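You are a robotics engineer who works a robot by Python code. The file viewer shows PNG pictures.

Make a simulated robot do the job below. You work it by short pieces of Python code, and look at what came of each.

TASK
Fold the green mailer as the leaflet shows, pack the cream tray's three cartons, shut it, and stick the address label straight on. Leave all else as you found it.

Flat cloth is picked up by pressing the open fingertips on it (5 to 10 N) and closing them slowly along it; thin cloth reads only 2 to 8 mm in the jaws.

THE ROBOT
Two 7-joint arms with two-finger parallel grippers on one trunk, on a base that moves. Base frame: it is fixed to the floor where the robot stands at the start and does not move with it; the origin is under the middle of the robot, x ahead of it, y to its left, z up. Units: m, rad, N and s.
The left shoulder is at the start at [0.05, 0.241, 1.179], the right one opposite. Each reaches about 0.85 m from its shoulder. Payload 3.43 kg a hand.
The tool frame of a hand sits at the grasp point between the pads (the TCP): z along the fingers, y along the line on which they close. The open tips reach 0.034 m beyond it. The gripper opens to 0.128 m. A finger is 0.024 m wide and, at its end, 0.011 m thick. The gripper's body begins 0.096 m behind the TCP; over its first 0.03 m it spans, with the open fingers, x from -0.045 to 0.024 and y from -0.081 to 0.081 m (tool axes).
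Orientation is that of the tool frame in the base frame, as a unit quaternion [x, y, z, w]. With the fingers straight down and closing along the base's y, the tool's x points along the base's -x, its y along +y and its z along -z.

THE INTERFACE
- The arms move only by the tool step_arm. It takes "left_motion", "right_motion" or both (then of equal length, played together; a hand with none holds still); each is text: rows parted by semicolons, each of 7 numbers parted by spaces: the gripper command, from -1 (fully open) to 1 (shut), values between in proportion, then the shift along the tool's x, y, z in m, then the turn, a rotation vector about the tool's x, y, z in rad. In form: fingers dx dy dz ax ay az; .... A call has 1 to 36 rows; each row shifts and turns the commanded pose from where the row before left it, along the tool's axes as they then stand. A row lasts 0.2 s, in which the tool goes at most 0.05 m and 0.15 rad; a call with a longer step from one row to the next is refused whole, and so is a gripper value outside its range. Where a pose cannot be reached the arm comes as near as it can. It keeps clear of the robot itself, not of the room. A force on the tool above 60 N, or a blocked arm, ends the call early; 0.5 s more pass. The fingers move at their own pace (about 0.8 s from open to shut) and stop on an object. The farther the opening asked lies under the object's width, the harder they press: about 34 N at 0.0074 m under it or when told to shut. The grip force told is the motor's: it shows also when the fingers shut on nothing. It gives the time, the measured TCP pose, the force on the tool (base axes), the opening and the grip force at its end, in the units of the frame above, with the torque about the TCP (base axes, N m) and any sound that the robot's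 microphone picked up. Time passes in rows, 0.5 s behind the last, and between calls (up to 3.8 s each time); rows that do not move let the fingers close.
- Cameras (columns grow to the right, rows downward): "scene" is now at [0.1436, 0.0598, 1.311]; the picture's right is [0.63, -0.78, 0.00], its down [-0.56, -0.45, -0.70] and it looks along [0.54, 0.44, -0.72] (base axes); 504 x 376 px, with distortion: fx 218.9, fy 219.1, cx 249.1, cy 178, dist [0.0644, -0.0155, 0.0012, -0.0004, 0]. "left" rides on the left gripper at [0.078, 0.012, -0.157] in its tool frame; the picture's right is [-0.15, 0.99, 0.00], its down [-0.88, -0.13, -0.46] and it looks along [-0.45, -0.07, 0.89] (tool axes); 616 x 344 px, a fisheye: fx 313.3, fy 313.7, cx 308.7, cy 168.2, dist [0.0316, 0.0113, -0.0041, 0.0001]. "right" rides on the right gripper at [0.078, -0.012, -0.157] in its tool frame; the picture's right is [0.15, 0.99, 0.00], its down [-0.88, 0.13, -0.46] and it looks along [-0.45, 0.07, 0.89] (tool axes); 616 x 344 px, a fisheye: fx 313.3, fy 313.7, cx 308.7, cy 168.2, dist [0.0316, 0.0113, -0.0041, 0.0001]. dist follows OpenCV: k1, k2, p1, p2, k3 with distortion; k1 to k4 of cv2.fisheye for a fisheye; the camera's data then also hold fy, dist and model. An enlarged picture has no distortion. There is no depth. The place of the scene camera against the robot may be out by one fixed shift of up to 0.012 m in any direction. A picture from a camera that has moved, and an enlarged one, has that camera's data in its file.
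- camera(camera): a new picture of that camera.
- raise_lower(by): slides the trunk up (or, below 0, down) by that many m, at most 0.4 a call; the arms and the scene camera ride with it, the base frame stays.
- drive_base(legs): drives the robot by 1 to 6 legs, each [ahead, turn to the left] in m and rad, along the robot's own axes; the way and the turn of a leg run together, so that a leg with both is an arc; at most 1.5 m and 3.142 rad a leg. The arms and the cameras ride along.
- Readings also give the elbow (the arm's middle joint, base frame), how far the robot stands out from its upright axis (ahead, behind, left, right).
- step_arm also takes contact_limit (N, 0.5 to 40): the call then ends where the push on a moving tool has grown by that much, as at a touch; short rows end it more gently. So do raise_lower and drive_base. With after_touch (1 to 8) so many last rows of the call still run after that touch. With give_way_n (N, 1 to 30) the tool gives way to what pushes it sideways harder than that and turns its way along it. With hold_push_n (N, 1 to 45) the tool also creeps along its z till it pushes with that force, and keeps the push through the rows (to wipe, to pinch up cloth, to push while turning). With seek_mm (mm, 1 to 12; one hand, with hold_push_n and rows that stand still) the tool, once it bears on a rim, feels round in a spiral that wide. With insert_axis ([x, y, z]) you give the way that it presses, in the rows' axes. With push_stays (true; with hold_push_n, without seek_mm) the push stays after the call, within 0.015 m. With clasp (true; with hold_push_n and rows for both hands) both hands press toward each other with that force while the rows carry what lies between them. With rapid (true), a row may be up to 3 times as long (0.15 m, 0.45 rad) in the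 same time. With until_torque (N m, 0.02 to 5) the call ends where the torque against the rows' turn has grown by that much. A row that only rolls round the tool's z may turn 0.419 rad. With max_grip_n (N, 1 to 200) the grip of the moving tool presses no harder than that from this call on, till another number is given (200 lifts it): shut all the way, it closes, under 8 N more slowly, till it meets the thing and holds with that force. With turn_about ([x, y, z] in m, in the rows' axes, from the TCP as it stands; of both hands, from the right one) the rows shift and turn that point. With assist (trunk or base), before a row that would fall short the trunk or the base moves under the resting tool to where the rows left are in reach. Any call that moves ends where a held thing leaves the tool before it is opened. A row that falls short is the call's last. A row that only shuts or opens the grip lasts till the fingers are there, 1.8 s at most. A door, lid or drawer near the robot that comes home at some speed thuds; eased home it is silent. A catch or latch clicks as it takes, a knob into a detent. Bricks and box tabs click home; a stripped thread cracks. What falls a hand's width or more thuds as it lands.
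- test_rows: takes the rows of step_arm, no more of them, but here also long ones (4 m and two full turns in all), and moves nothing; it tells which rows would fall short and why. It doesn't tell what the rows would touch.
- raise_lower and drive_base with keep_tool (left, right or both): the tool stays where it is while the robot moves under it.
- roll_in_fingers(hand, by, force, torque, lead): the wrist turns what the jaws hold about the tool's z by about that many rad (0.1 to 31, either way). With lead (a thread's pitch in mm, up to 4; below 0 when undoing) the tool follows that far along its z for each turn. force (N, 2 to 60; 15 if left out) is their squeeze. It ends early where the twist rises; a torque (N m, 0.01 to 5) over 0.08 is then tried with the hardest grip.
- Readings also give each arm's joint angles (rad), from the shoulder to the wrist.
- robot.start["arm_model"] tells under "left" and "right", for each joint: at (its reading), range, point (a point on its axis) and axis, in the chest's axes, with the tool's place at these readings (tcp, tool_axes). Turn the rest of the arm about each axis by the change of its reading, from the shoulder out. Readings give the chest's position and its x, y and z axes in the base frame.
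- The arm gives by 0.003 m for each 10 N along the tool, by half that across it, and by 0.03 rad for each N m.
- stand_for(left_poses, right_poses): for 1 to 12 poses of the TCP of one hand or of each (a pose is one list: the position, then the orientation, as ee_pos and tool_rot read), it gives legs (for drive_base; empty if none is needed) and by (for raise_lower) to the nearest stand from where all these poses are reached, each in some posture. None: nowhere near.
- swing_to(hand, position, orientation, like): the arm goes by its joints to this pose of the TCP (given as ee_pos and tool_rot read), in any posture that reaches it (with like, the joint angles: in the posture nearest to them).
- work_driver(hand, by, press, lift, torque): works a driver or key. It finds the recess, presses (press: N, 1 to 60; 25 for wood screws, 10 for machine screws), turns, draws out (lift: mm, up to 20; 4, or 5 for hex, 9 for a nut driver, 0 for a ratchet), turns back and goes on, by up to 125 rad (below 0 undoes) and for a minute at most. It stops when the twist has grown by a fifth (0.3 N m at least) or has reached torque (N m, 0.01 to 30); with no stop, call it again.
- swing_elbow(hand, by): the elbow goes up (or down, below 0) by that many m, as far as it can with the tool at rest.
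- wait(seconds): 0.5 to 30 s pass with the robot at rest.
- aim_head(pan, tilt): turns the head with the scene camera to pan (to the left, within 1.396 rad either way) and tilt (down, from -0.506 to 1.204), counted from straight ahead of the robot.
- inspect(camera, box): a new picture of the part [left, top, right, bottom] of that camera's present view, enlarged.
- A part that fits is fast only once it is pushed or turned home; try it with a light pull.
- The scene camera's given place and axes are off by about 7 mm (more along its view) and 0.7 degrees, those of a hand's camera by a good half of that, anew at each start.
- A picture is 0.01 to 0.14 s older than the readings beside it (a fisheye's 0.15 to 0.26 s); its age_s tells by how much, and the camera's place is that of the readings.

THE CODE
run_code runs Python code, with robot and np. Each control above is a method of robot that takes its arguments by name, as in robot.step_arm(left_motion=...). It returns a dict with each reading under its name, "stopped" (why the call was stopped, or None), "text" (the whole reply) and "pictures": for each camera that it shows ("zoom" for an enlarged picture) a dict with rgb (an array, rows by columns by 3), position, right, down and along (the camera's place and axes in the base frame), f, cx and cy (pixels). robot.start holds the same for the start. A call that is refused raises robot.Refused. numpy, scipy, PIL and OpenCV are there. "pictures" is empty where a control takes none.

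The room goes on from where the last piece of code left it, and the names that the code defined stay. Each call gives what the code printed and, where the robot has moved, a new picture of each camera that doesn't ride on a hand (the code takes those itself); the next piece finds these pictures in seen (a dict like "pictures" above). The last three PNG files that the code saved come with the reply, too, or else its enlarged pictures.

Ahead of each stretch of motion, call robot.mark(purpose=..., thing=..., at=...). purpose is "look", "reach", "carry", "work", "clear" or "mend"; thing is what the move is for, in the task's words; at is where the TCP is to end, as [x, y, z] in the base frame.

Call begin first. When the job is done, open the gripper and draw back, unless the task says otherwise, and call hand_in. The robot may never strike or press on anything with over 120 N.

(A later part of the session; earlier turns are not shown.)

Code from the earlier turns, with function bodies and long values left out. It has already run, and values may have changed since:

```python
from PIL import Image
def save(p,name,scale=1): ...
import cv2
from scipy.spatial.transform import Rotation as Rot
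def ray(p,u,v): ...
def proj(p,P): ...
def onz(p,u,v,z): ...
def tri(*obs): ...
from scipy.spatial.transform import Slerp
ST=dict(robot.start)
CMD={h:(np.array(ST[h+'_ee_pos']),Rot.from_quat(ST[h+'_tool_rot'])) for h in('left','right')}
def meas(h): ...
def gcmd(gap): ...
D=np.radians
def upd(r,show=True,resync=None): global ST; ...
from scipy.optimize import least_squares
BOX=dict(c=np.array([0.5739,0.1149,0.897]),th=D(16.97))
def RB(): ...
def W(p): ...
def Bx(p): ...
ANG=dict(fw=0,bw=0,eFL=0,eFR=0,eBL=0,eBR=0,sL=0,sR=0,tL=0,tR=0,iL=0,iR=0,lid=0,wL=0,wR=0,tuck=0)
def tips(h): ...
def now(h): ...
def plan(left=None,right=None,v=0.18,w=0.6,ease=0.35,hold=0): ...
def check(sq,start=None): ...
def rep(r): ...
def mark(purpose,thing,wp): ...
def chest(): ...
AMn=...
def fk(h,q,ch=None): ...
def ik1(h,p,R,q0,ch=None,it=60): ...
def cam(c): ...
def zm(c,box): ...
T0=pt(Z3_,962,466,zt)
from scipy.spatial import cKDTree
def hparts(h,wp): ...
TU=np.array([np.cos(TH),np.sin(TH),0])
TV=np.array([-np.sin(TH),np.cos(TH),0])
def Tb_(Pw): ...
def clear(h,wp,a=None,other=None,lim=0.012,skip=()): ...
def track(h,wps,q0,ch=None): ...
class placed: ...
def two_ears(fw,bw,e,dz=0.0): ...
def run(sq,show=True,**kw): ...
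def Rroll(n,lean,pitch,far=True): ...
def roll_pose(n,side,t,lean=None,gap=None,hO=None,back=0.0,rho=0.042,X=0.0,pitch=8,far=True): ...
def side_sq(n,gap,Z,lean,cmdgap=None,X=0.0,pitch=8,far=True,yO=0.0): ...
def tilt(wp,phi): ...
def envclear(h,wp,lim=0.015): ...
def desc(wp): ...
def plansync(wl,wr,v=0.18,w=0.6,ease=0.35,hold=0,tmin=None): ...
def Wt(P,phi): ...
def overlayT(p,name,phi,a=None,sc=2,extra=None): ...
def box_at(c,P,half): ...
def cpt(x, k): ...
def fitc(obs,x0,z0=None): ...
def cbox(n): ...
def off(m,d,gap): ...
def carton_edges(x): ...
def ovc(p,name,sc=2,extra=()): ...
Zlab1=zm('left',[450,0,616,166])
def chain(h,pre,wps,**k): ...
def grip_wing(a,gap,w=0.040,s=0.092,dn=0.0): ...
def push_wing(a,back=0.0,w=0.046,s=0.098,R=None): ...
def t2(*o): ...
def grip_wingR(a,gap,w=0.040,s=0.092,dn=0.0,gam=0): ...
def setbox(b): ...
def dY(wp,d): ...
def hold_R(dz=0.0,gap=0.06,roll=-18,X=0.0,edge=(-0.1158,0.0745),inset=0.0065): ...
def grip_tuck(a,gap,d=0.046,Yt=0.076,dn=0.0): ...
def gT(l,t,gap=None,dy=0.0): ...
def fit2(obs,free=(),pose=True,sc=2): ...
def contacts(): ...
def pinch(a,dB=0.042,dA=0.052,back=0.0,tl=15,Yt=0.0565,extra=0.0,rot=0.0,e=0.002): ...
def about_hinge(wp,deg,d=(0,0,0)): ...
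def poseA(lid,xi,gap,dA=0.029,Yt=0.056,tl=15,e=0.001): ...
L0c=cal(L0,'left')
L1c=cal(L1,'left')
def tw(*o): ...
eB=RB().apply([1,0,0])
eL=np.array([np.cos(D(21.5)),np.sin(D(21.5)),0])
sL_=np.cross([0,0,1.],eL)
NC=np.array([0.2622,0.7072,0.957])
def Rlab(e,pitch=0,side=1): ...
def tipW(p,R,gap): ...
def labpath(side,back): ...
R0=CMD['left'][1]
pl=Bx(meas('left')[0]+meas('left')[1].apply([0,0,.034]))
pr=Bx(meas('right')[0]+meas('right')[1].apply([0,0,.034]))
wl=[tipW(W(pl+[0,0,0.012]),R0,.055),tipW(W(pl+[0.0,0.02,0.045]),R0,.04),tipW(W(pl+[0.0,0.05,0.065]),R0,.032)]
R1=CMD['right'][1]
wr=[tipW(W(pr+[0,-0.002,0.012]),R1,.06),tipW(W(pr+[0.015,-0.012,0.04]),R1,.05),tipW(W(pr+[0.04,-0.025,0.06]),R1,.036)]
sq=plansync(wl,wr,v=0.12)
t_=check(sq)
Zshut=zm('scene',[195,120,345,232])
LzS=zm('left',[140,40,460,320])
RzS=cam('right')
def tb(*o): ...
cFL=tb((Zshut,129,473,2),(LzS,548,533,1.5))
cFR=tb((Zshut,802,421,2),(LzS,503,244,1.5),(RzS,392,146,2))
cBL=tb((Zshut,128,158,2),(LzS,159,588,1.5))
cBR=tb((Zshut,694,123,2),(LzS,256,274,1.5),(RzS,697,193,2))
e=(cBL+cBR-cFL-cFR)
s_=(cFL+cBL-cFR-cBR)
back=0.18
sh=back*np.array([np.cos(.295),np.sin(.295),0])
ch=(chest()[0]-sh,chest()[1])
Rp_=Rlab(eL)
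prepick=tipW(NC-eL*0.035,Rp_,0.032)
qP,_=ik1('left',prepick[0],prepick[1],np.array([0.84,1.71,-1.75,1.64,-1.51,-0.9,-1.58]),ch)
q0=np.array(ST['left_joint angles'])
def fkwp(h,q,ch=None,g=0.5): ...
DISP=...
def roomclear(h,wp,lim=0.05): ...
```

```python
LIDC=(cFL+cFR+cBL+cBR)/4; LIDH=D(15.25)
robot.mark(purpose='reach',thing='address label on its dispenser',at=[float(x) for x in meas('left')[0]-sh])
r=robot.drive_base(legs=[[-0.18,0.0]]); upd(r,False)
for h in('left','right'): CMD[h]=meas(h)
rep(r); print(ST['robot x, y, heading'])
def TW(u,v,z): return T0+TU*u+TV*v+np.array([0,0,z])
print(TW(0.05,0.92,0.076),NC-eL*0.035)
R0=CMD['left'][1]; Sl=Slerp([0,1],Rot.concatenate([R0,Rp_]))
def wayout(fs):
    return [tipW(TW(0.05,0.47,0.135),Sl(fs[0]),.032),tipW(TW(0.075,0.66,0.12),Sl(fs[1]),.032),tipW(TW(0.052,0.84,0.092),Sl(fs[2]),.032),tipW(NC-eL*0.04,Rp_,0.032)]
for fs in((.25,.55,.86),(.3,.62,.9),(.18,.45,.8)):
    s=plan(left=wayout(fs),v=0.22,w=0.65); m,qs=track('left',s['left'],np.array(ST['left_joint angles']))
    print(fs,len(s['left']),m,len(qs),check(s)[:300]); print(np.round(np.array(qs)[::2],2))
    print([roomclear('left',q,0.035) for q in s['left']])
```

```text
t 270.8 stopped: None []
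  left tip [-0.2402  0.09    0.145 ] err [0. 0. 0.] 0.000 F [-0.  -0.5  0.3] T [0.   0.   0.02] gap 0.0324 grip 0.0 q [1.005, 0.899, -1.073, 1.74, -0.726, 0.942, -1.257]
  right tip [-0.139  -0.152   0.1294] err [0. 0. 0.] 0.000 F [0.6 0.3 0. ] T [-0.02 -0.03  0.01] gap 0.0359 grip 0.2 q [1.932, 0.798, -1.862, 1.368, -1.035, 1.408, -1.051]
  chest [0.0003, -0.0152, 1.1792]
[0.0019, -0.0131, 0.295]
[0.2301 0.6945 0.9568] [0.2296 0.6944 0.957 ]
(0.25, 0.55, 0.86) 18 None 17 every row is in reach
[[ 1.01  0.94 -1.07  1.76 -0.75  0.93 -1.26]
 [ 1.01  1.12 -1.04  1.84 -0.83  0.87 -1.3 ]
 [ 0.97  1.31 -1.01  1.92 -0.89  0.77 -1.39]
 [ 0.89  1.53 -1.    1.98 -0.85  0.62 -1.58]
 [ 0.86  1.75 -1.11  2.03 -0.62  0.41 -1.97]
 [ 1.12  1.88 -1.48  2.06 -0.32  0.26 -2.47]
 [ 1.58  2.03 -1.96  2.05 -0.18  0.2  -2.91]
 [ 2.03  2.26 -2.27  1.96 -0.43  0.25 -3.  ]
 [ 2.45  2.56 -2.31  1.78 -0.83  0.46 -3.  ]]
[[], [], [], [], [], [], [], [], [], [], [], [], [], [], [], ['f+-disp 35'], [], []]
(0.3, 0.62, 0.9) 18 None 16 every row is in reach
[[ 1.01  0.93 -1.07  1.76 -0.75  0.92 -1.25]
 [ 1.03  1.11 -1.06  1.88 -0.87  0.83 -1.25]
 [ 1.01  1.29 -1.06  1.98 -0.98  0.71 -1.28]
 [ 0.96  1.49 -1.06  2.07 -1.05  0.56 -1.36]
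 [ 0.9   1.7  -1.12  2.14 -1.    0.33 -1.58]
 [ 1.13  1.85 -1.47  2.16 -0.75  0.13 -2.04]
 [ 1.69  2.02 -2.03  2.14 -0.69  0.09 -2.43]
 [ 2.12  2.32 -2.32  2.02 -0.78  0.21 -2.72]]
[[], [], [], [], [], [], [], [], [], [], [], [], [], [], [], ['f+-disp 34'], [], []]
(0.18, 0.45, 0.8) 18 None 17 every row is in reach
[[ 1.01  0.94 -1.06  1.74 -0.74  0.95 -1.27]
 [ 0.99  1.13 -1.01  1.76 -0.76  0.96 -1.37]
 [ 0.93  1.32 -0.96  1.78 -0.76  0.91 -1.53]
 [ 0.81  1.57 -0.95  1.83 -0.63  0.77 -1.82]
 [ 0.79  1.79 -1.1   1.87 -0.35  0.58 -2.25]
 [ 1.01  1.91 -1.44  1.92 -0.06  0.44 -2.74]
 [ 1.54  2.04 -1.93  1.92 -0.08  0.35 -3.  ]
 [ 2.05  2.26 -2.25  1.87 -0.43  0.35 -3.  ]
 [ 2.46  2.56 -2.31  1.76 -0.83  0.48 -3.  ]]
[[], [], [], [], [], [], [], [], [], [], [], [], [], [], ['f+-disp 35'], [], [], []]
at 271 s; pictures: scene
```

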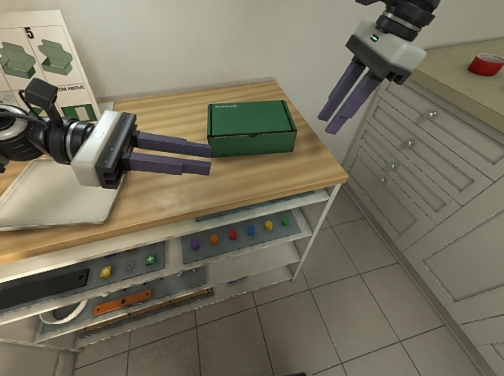

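```python
prepick=tipW(NC-eL*0.04,Rp_,0.032); q0=np.array(ST['left_joint angles'])
qP,_=ik1('left',prepick[0],prepick[1],np.array([0.84,1.71,-1.75,1.64,-1.51,-0.9,-1.58])); print(qP)
fs=np.linspace(0,1,21)
def jp(b,f): return q0+f*(qP-q0)+b[:7]*np.sin(np.pi*f)+b[7:]*np.sin(2*np.pi*f)
def cost(b):
    r=list(b*0.25)
    for f in fs[1:-1]:
        p,R,_,_=fk('left',jp(b,f)); t=Tb_(p+R@[0,0,.034])[0]
        r+=[8*(t[2]-(0.146-0.07*f**2)),8*max(0,t[0]-(0.11 if f<0.7 else 0.11-(f-0.7)/0.3*0.065))]
    return np.array(r)
b=least_squares(cost,np.zeros(14)).x; print(np.round(b,2))
WPo=[fkwp('left',jp(b,f),g=gcmd(0.032))[0] for f in fs[1:-1]]
p_,R_=fkwp('left',q0)[0][:2]; dp=CMD['left'][0]-p_; print('fk offset',dp)
WPo=[(p+dp*(1-f),R,g) for (p,R,g),f in zip(WPo,fs[1:-1])]+[prepick]
for q in WPo[1::2]: print(np.round(Tb_(q[0]+q[1].apply([0,0,.034]))[0],3),np.round(q[1].apply([0,0,1]),2),roomclear('left',q,0.04))
s=plan(left=WPo,v=0.22,w=0.65); m,qs=track('left',s['left'],q0); print(len(s['left']),m,len(qs),check(s)); print(np.round(np.array(qs)[::2],2))
Rb_=Rlab(np.array([np.cos(LIDH),np.sin(LIDH),0]),11); S2=Slerp([0,1],Rot.concatenate([Rp_,Rb_]))
w2=[tipW(NC+eL*0.02,Rp_,.03),tipW(NC+eL*0.01+[0,0,.05],Rp_,0),tipW([0.38,0.56,1.02],S2(.3),0),tipW([0.50,0.37,1.02],S2(.6),0),tipW([0.59,0.2,1.01],S2(.9),0),tipW(W([-0.031,-0.02,0.11]),Rb_,0),tipW(W([-0.031,-0.02,0.09]),Rb_,0),tipW(W([-0.07,-0.02,0.097]),Rb_,0)]
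print(check({'left':s['left']+w2})); m,qs2=track('left',w2,qs[-1]); print(m,np.round(qs2,2))
```

```text
[ 0.7793  1.818  -1.8349  1.7306 -1.5893 -1.0488 -1.525 ]
[ 0.1   0.04  0.08  0.37 -0.04 -0.05 -0.    0.02 -0.14  0.05 -0.12 -0.01  0.08 -0.  ]
fk offset [ 0.0009 -0.0003  0.0001]
[0.024 0.331 0.144] [ 0.38 -0.88 -0.29] []
[0.056 0.34  0.144] [ 0.53 -0.8  -0.29] []
[0.083 0.37  0.141] [ 0.68 -0.69 -0.27] []
[0.102 0.423 0.135] [ 0.81 -0.54 -0.23] []
[0.11  0.495 0.127] [ 0.91 -0.36 -0.18] []
[0.109 0.581 0.12 ] [ 0.98 -0.16 -0.14] []
[0.101 0.673 0.113] [ 0.99  0.04 -0.09] []
[0.086 0.765 0.102] [ 0.98  0.21 -0.05] []
[0.068 0.849 0.088] [ 0.95  0.32 -0.02] ['f+-disp 28', 'f--disp 32']
[0.045 0.92  0.076] [0.93 0.37 0.  ] []
20 0.3533135071466704 20 every row is in reach
[[ 1.01  0.9  -1.08  1.75 -0.76  0.9  -1.26]
 [ 1.01  0.93 -1.09  1.81 -0.9   0.71 -1.28]
 [ 0.99  1.02 -1.11  1.89 -1.05  0.49 -1.29]
 [ 0.94  1.17 -1.14  2.   -1.2   0.25 -1.28]
 [ 1.04  1.37 -1.41  2.09 -1.22 -0.07 -1.34]
 [ 0.99  1.55 -1.49  2.15 -1.26 -0.32 -1.42]
 [ 0.92  1.69 -1.56  2.15 -1.34 -0.53 -1.44]
 [ 0.87  1.77 -1.65  2.09 -1.41 -0.72 -1.46]
 [ 0.82  1.82 -1.73  1.96 -1.49 -0.88 -1.49]
 [ 0.78  1.82 -1.81  1.78 -1.57 -1.02 -1.52]]
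every row is in reach
0.0 [[ 0.82  1.71 -1.73  1.63 -1.56 -0.91 -1.53]
 [ 0.86  1.85 -1.67  1.75 -1.58 -0.81 -1.51]
 [ 0.95  1.69 -1.55  2.19 -0.85 -0.75 -2.41]
 [ 1.18  1.02 -1.62  2.24 -0.34 -1.27 -3.  ]
 [ 1.33  0.37 -1.72  1.89 -0.12 -1.51 -3.  ]
 [ 1.31 -0.06 -1.71  1.4  -0.06 -1.44 -3.  ]
 [ 1.28 -0.07 -1.73  1.37 -0.09 -1.42 -2.97]
 [ 1.27 -0.04 -1.74  1.52 -0.1  -1.56 -2.98]]
at 271 s; pictures: scene
```

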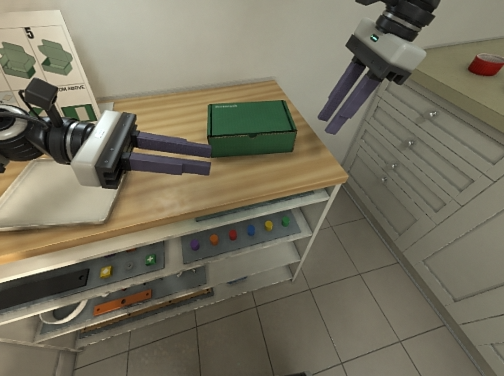

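```python
WP2=[(p-TU*0.012*np.exp(-((f-0.88)/0.08)**2)*(f<0.99),R,g) for (p,R,g),f in zip(WPo,fs[1:])]
s=plan(left=WP2,v=0.22,w=0.65); t_=check(s); assert 'every row' in t_
mark('reach','address label on its dispenser',prepick)
r=run(s)
LcP=cam('left'); LzP=zm('left',[190,60,430,300])
def labc(nc=None,e=None,L=0.115,Wd=0.075):
    nc=NC if nc is None else nc; e=eL if e is None else e; s_=np.cross([0,0,1.],e); s_/=np.linalg.norm(s_)
    return [nc-s_*Wd/2,nc+s_*Wd/2,nc+s_*Wd/2+e*L,nc-s_*Wd/2+e*L]
def ovp(p,name,pts,sc=2):
    im=cv2.resize(np.ascontiguousarray(p['rgb']),None,fx=sc,fy=sc,interpolation=cv2.INTER_CUBIC)
    for q in pts:
        uv=(proj(p,q)[0]+0.5)*sc-0.5
        if np.isfinite(uv).all(): cv2.circle(im,tuple(np.int32(uv)),3,(255,0,0),-1)
    Image.fromarray(im).save(name)
ovp(LcP,'l.png',labc()+tips('left')); ovp(LzP,'z.png',labc()+tips('left'))
```

```text
t 275.3 stopped: None ["left joints allow a turn about the tool's z of: [1.396, -4.538]"]
  left tip [-0.304   0.6749  0.0727] err [-0.0011  0.0003 -0.0016] 0.005 F [-0.6  0.7 -0.2] T [ 0.01 -0.02  0.02] gap 0.0324 grip 0.2 q [0.824, 1.813, -1.878, 1.721, -1.602, -1.051, -1.517]
  right tip [-0.1394 -0.1521  0.1289] err [-0.0003 -0.     -0.0005] 0.000 F [ 0.4 -0.6  0.3] T [ 0.01 -0.03 -0.03] gap 0.0359 grip 0.0 q [1.93, 0.799, -1.864, 1.37, -1.037, 1.407, -1.052]
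  chest [-0.0004, -0.0135, 1.1801]
at 275 s; pictures: scene, l.png, z.png
```

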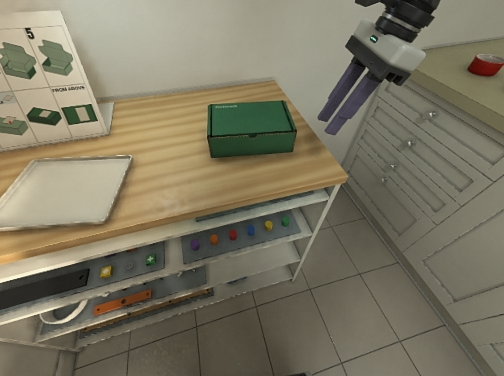

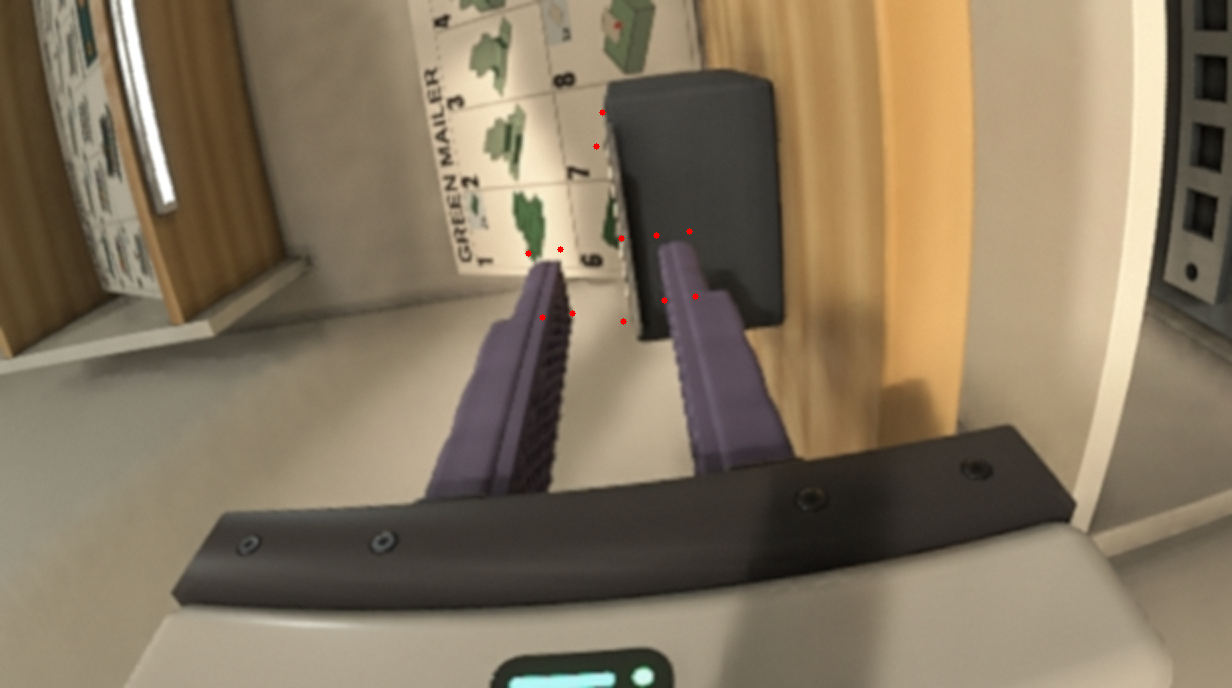

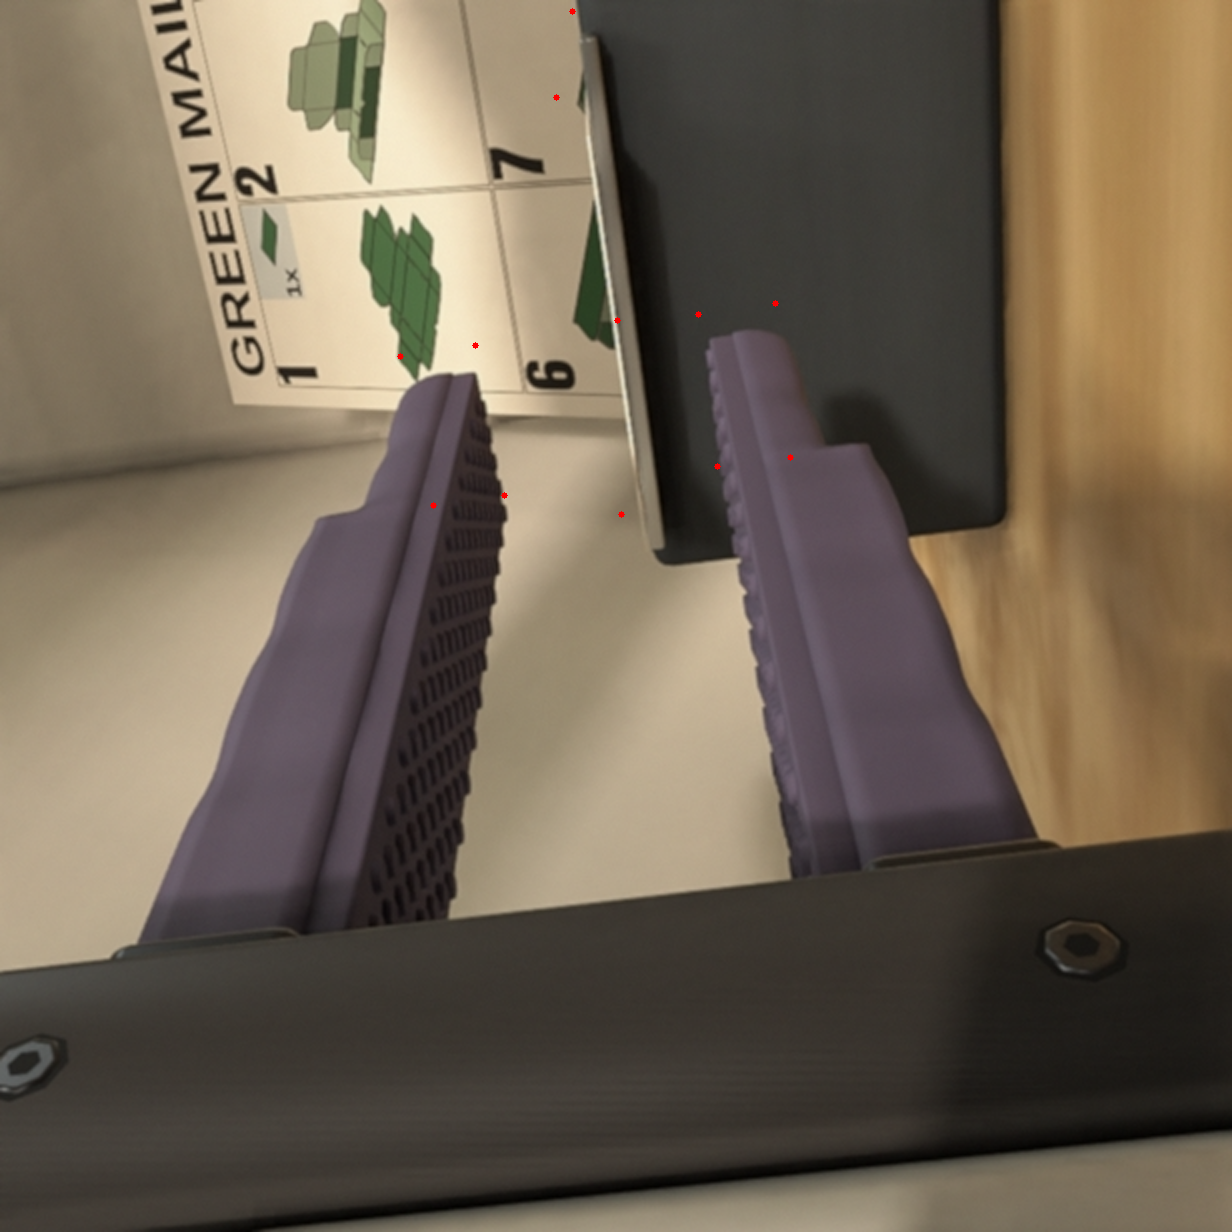

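```python
Za1=zm('left',[280,55,330,105]); Za2=zm('left',[290,125,340,175])
def enh(p,name,sc=1.5):
    im=p['rgb'].astype(float); lo,hi=np.percentile(im,25),np.percentile(im,99.5); im=np.clip((im-lo)/(hi-lo),0,1)*255
    Image.fromarray(cv2.resize(im.astype(np.uint8),None,fx=sc,fy=sc,interpolation=cv2.INTER_CUBIC)).save(name)
ovp(Za1,'a.png',labc(),1.5); enh(Za2,'b.png'); print([proj(Za2,q)*1.5 for q in labc()])
```

```text
[array([[ 267.8031, -413.6231]]), array([[420.7722, 578.4206]]), array([[412.4267, 117.1979]]), array([[ 305.388 , -617.6383]])]
at 275 s; pictures: a.png, b.png
```

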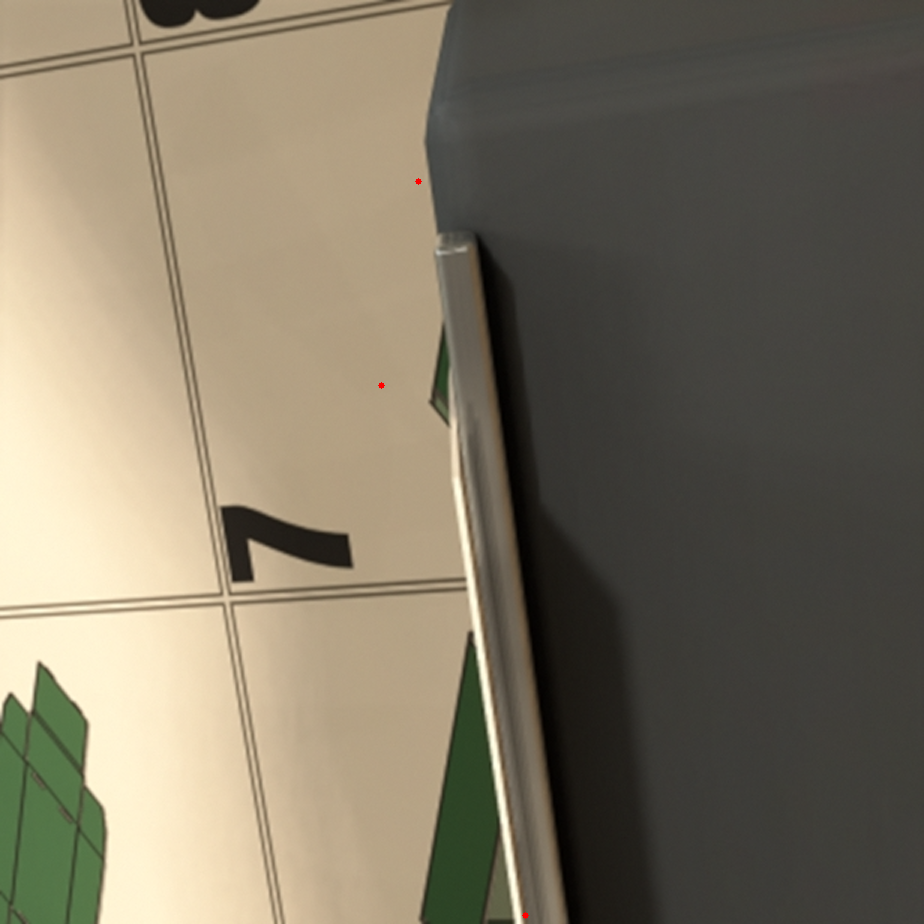

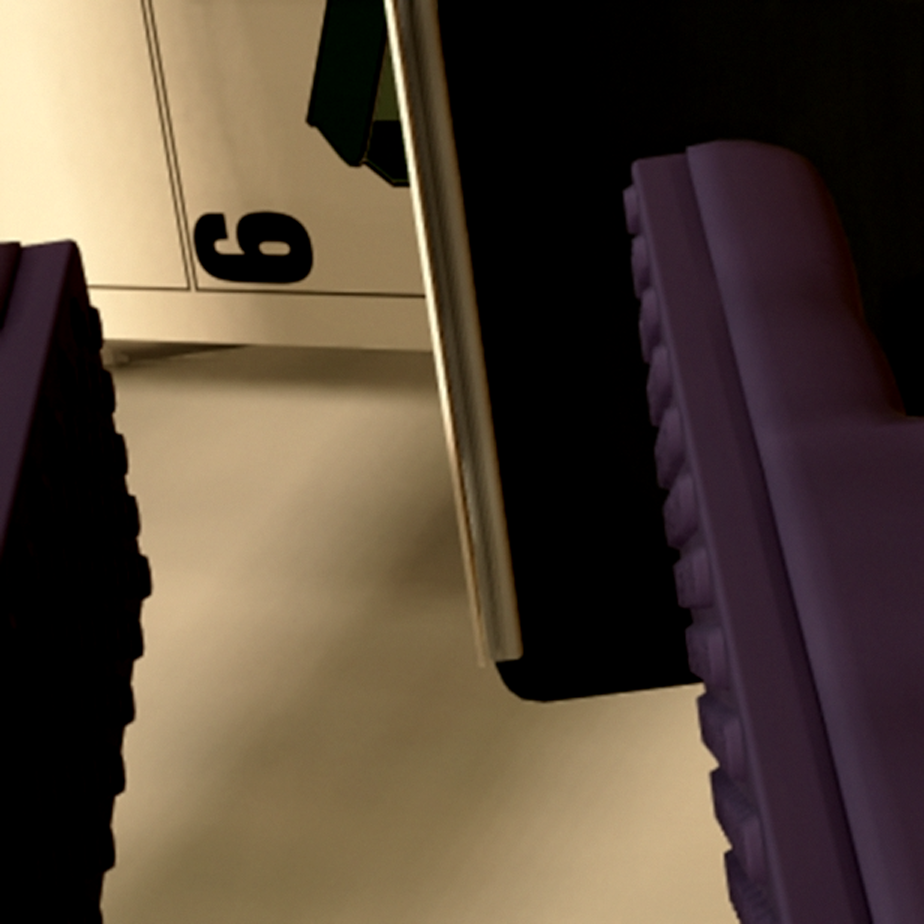

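```python
a1=tw((Za1,453,478,1.5),(L0c,1156,141,2),(L1c,1007,306,2)); a2=tw((Za2,483,666,1.5),(L1c,1113,284,2)); print(a1,a2)
b1=tw((Za1,440,250,1.5),(Zlab1,352,166,1.5)); print('bar front right top',b1)
zl=b1[0][2]+0.0003
fr=onz(Zlab1,334.5/1.5-.5,631.5/1.5-.5,zl); fl=onz(Zlab1,699.5/1.5-.5,562.5/1.5-.5,zl); er=onz(Zlab1,448.5/1.5-.5,0,zl); el=onz(Zlab1,906/1.5,0,zl)
print('far',fr,fl,np.linalg.norm(fr-fl),'headings',np.degrees(np.arctan2(*(fr-er)[[1,0]])),np.degrees(np.arctan2(*(fl-el)[[1,0]])),np.degrees(np.arctan2(*(fl-fr)[[1,0]]))-90)
e_=(fr-er+fl-el); e_/=np.linalg.norm(e_); s2=np.cross([0,0,1.],e_)
for nm,P in(('nr',a1[0]),('nl',a2[0]),('bar',b1[0])): print(nm,'from far edge %.4f side %.4f z %.4f'%((fr-P)@e_,(P-fr)@s2,P[2]))
for L_ in(0.113,0.115,0.118):
    for p_,uv,c_ in((Za1,(453,478),fr),(Za2,(483,666),fl)):
        o,d=ray(p_,(uv[0]+.5)/1.5-.5,(uv[1]+.5)/1.5-.5); t=((c_-o)@e_-L_)/(d@e_); P=o+t*d; print(L_,'side %.4f z %.4f'%((P-fr)@s2,P[2]))
print(meas('left')[0]+meas('left')[1].apply([0,0,.034]))
```

```text
(array([0.277 , 0.6776, 0.9517]), array([0.0853, 0.8848, 0.0709]), array([3.2, 1.6, 2.9])) (array([0.2479, 0.7494, 0.9522]), array([0.0894, 0.9622, 0.0714]), array([2.3, 2.3]))
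bar front right top (array([0.3021, 0.6764, 0.9519]), array([0.1075, 0.8731, 0.0711]), array([1.3, 1.3]))
far [0.3834 0.7201 0.9522] [0.3552 0.7928 0.9522] 0.07797209423087016 headings 21.954671677715123 21.78220528001473 21.211798735814426
nr from far edge 0.1147 side 0.0002 z 0.9517
nl from far edge 0.1149 side 0.0776 z 0.9522
bar from far edge 0.0918 side -0.0103 z 0.9519
0.113 side 0.0033 z 0.9533
0.113 side 0.0813 z 0.9534
0.115 side 0.0029 z 0.9532
0.115 side 0.0803 z 0.9534
0.118 side 0.0024 z 0.9531
0.118 side 0.0788 z 0.9532
[0.2238 0.6925 0.9555]
at 275 s; pictures: none, as the robot has not moved
```

```python
eL=np.array([np.cos(D(21.6)),np.sin(D(21.6)),0]); sL_=np.cross([0,0,1.],eL); NC=np.array([0.2622,0.7135,0.9533]); Rp_=Rlab(eL)
up=np.array([0,0,1.])
gp=tipW(NC+eL*0.0185+up*0.0012,Rp_,0.018)
s=plan(left=[tipW(NC-eL*0.012+up*0.0012,Rp_,0.024),gp],v=0.06); s['left']+=[(gp[0],gp[1],1.0)]*3
mark('reach','address label on its dispenser',gp)
r=run(s); print(meas('left')[0]+meas('left')[1].apply([0,0,.034])-NC)
LzG=zm('left',[220,50,400,230]); save(LzG,'z.png',2)
```

```text
t 278.1 stopped: None ["left joints allow a turn about the tool's z of: [1.396, -4.538]"]
  left tip [-0.2445  0.6898  0.0731] err [-0.0011  0.0012  0.0012] 0.005 F [ 0.9 -0.4  3.5] T [-0.03 -0.14  0.09] gap 0.0005 grip 32.6 q [0.859, 1.696, -1.778, 1.595, -1.571, -0.922, -1.508]
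  right tip [-0.1395 -0.1521  0.129 ] err [-0.0004 -0.0001 -0.0004] 0.000 F [ 0.1 -0.5  0.7] T [0.   0.01 0.02] gap 0.0359 grip 0.2 q [1.93, 0.799, -1.864, 1.37, -1.037, 1.407, -1.051]
  chest [-0.0005, -0.0137, 1.1802]
[0.0158 0.0077 0.0026]
at 278 s; pictures: scene, z.png
```

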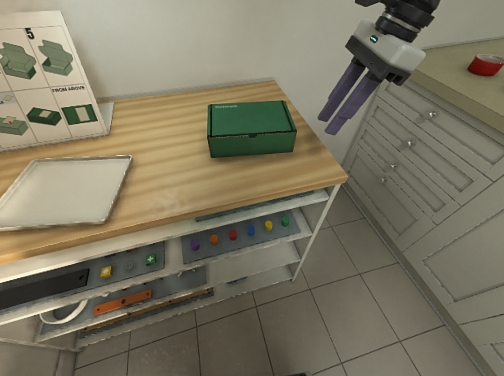

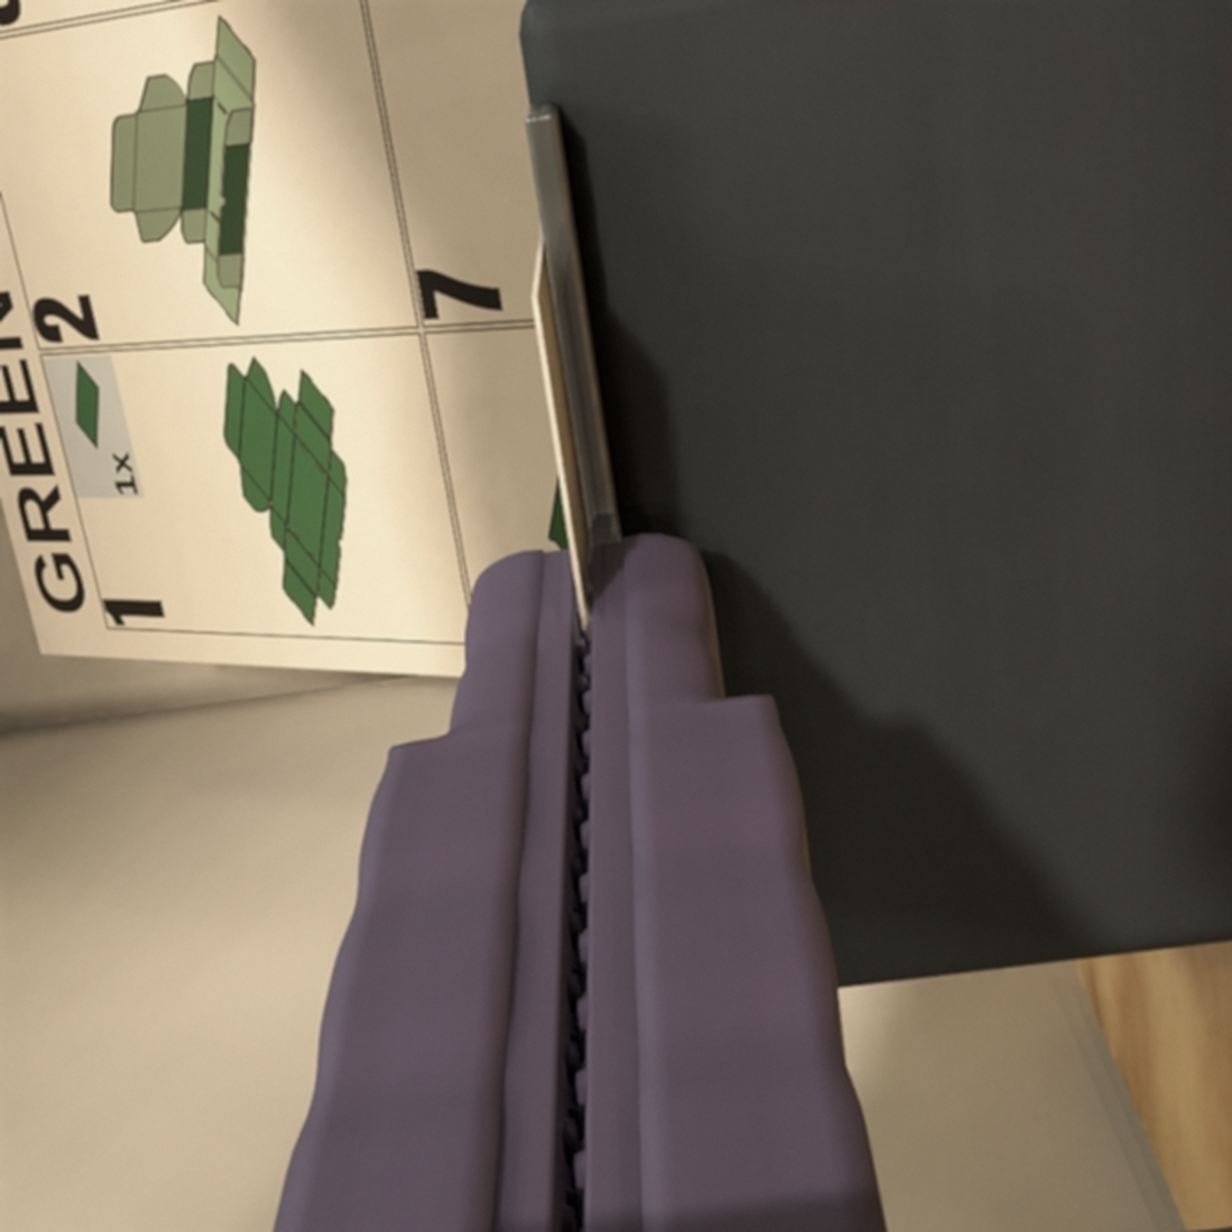

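```python
c0=CMD['left']
wl=[(c0[0]+up*0.008,c0[1],1.0),(c0[0]+up*0.032-eL*0.012,c0[1],1.0)]
s=plan(left=wl,v=0.04)
mark('carry','address label',wl[-1])
r=run(s)
LzH2=zm('left',[200,0,440,240]); save(LzH2,'z.png',2)
```

```text
t 280.0 stopped: None ["left joints allow a turn about the tool's z of: [1.396, -4.363]"]
  left tip [-0.2565  0.6887  0.1035] err [-0.0013  0.0017 -0.0001] 0.002 F [ 0.8 -0.2 -1.2] T [0.02 0.01 0.  ] gap 0.0005 grip 32.5 q [0.866, 1.803, -1.73, 1.691, -1.593, -0.859, -1.497]
  right tip [-0.1394 -0.1519  0.1291] err [-0.0004  0.0001 -0.0003] 0.000 F [ 0.3 -0.1 -0.9] T [-0.   -0.01  0.04] gap 0.0359 grip 0.0 q [1.93, 0.799, -1.864, 1.37, -1.037, 1.407, -1.051]
  chest [-0.0005, -0.0135, 1.1801]
at 280 s; pictures: scene, z.png
```

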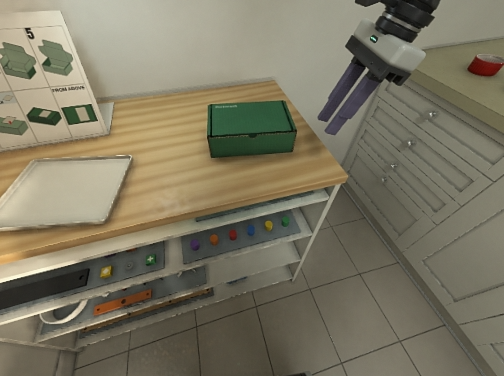

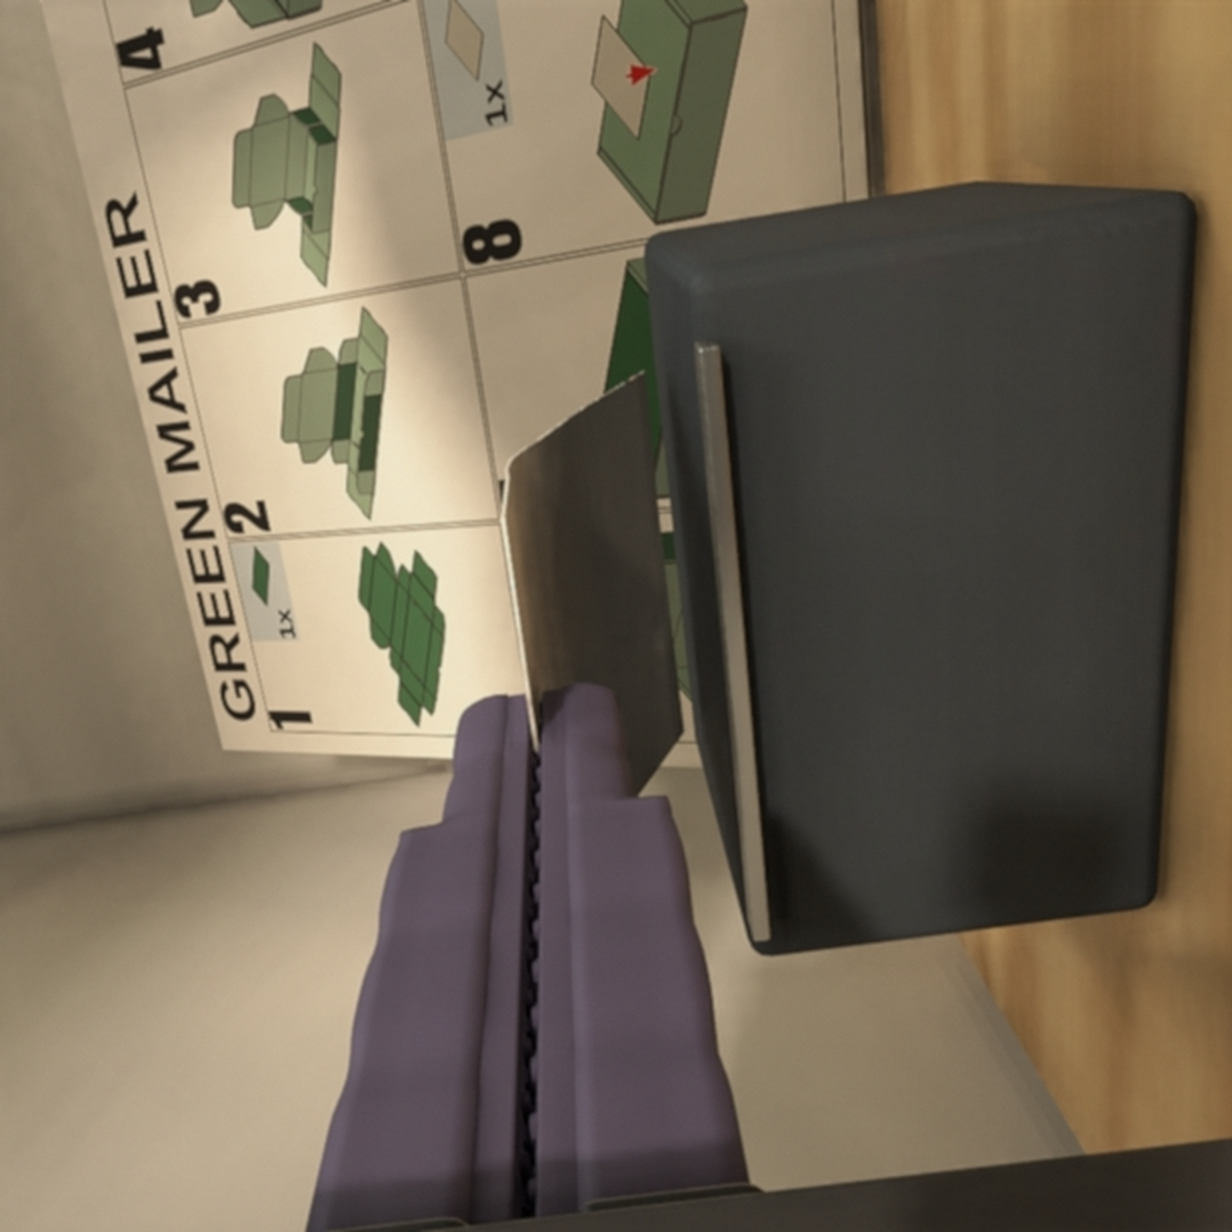

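```python
Zs=zm('left',[285,55,345,115]); save(Zs,'z.png',2)
pL_,RL_=meas('left')
def in_tool_plane(p,u,v,sc,x):
    o,d=ray(p,(u+.5)/sc-.5,(v+.5)/sc-.5); o=RL_.inv().apply(o-pL_); d=RL_.inv().apply(d); return o+d*(x-o[0])/d[0]
for uv in((501,518),(509,467),(540,440),(600,398),(643,372)): print(uv,[np.round(in_tool_plane(LzH2,*uv,2,x)[1:],4) for x in(0.036,0.038,0.040)])
print([np.round(in_tool_plane(LzH2,683,733,2,x-0.076)[1:],4) for x in(0.036,0.038,0.040)])
```

```text
(501, 518) [array([0.0015, 0.0397]), array([0.0021, 0.0303]), array([0.0027, 0.0209])]
(509, 467) [array([0.0018, 0.0786]), array([0.0023, 0.0674]), array([0.0029, 0.0562])]
(540, 440) [array([0.007 , 0.1006]), array([0.0074, 0.0884]), array([0.0077, 0.0762])]
(600, 398) [array([0.0195, 0.1405]), array([0.0193, 0.1265]), array([0.0191, 0.1124])]
(643, 372) [array([0.0304, 0.1697]), array([0.0297, 0.1543]), array([0.0289, 0.1389])]
[array([0.0288, 0.139 ]), array([0.0286, 0.134 ]), array([0.0284, 0.1289])]
at 280 s; pictures: z.png
```

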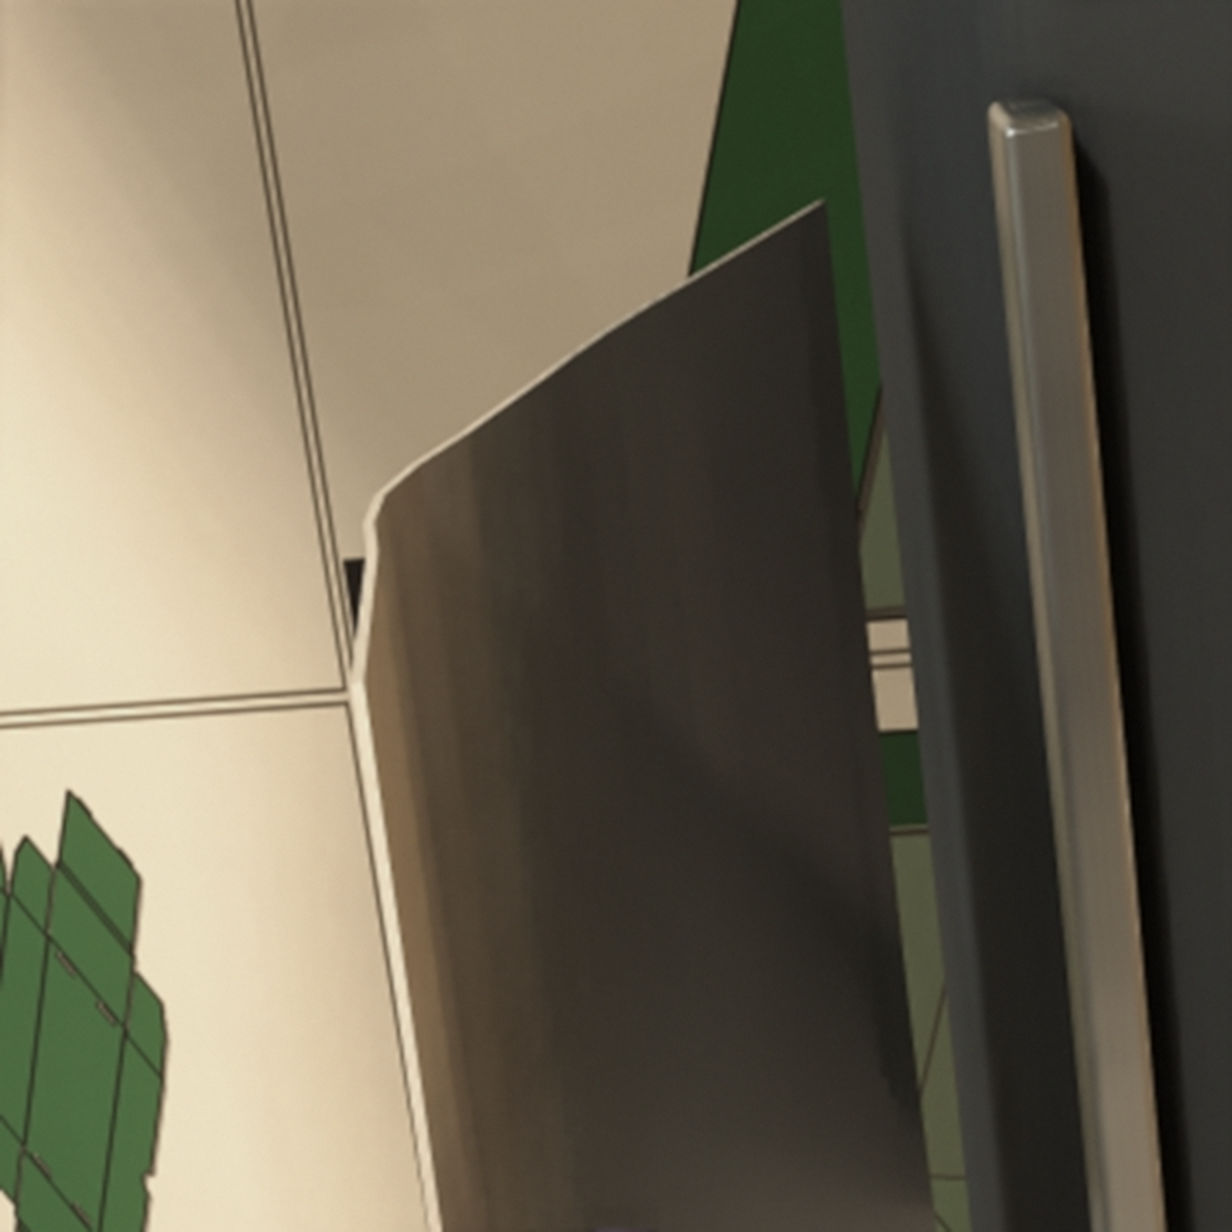

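```python
BOX['th']=LIDH; eB=RB().apply([1,0,0]); sB=RB().apply([0,1,0]); BOX['c']=np.array([LIDC[0],LIDC[1],0.8828])-eB*0.004
ANG.update(lid=93.5,tuck=86,wL=88,wR=88,bw=87.8,fw=85.3)
ZLID=0.9545
def LP(x,y,z): return np.array([LIDC[0],LIDC[1],ZLID])+eB*x+sB*y+up*z
Rh=Rlab(eB,4); hov=tipW(LP(-0.033,-0.017,0.046),Rh,0); S2=Slerp([0,1],Rot.concatenate([CMD['left'][1],Rh]))
def Rpress(az=50,lean=45):
    h=eB*np.cos(D(az))+sB*np.sin(D(az)); z=h*np.sin(D(lean))-up*np.cos(D(lean)); x=h*np.cos(D(lean))+up*np.sin(D(lean))
    return Rot.from_matrix(np.stack([x,np.cross(z,x),z],1))
RP=Rpress(52,42); waitR=tipW(LP(0.02,-0.105,0.05),RP,0.0)
wl=[tipW([0.275,0.69,1.015],S2(.05),0),tipW([0.39,0.56,1.03],S2(.3),0),tipW([0.51,0.37,1.03],S2(.6),0),tipW([0.60,0.20,1.02],S2(.9),0),hov]
R1=CMD['right'][1]; S3_=Slerp([0,1],Rot.concatenate([R1,RP])); p1=CMD['right'][0]+R1.apply([0,0,.034]); p2=waitR[0]+RP.apply([0,0,.034])
wr=[now('right')]+[tipW(p1+(p2-p1)*f+up*0.01*np.sin(np.pi*f)-sB*0.03*np.sin(np.pi*f),S3_(f),0.036*(1-f)) for f in(.2,.55,.85)]+[waitR]
sq=plansync(wl,wr,v=0.2,w=0.6); print(len(sq['left']),check(sq))
m,qs=track('left',sq['left'],np.array(ST['left_joint angles'])); print(m,len(qs)); print(np.round(np.array(qs)[::3],2))
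for l,r_ in list(zip(sq['left'],sq['right']))[::2]+[(hov,waitR)]:
    print(np.round(Tb_(l[0]+l[1].apply([0,0.028,.128]))[0],3),roomclear('left',l,0.035),clear('left',l,other=r_,lim=0.025,skip=('table','tray','cartons','leaflet')),clear('right',r_,lim=0.025))
```

```text
21 every row is in reach
0.0 21
[[ 0.88  1.85 -1.7   1.77 -1.57 -0.82 -1.54]
 [ 0.94  1.84 -1.62  2.06 -1.22 -0.72 -1.99]
 [ 0.97  1.58 -1.53  2.2  -0.76 -0.83 -2.54]
 [ 1.01  1.24 -1.5   2.24 -0.52 -1.08 -2.89]
 [ 1.17  0.86 -1.62  2.15 -0.41 -1.33 -3.  ]
 [ 1.25  0.48 -1.69  1.93 -0.32 -1.48 -3.  ]
 [ 1.24  0.12 -1.69  1.59 -0.28 -1.48 -3.  ]]
[0.185 0.907 0.093] ['f+-disp 34'] [] []
[0.189 0.847 0.113] [] [] []
[0.217 0.768 0.119] [] [] []
[0.237 0.691 0.119] [] [] []
[0.247 0.614 0.118] [] [] []
[0.255 0.536 0.118] [] [] []
[0.261 0.459 0.116] [] [] []
[0.265 0.381 0.112] [] [] []
[0.267 0.303 0.106] [] [] []
[0.266 0.226 0.095] [] [] []
[0.264 0.174 0.085] [] [] []
[0.264 0.174 0.085] [] [] []
at 280 s; pictures: scene
```

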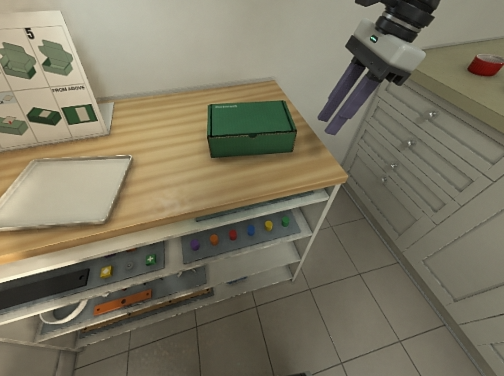

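```python
mark('carry','address label onto the lid of the green mailer',hov)
r=run(sq)
Zh1=zm('scene',[200,75,310,158]); save(Zh1,'a.png',2); Rh1=cam('right'); save(Rh1,'r.png',2); Lh1=zm('left',[200,0,460,260]); save(Lh1,'l.png',2)
```

```text
t 285.2 stopped: None ["left joints allow a turn about the tool's z of: [0.524, -4.712]", "right joints allow a turn about the tool's z of: [4.014, -2.443]"]
  left tip [-0.0303 -0.0173  0.118 ] err [-0.0013 -0.0003  0.0002] 0.003 F [ 0.8 -0.5 -0.3] T [-0.01  0.02 -0.01] gap 0.0005 grip 32.1 q [1.415, -0.091, -1.922, 1.4, -0.059, -1.489, -2.793]
  right tip [ 0.0251 -0.1052  0.1219] err [ 0.0011 -0.0001  0.0003] 0.004 F [-0.4 -0.3  0.8] T [ 0.02 -0.01  0.01] gap 0.0 grip 25.0 q [1.735, 0.663, -1.798, 1.065, -0.979, 0.901, -0.654]
  chest [0.0012, -0.015, 1.1796]
at 285 s; pictures: scene, a.png, r.png, l.png
```

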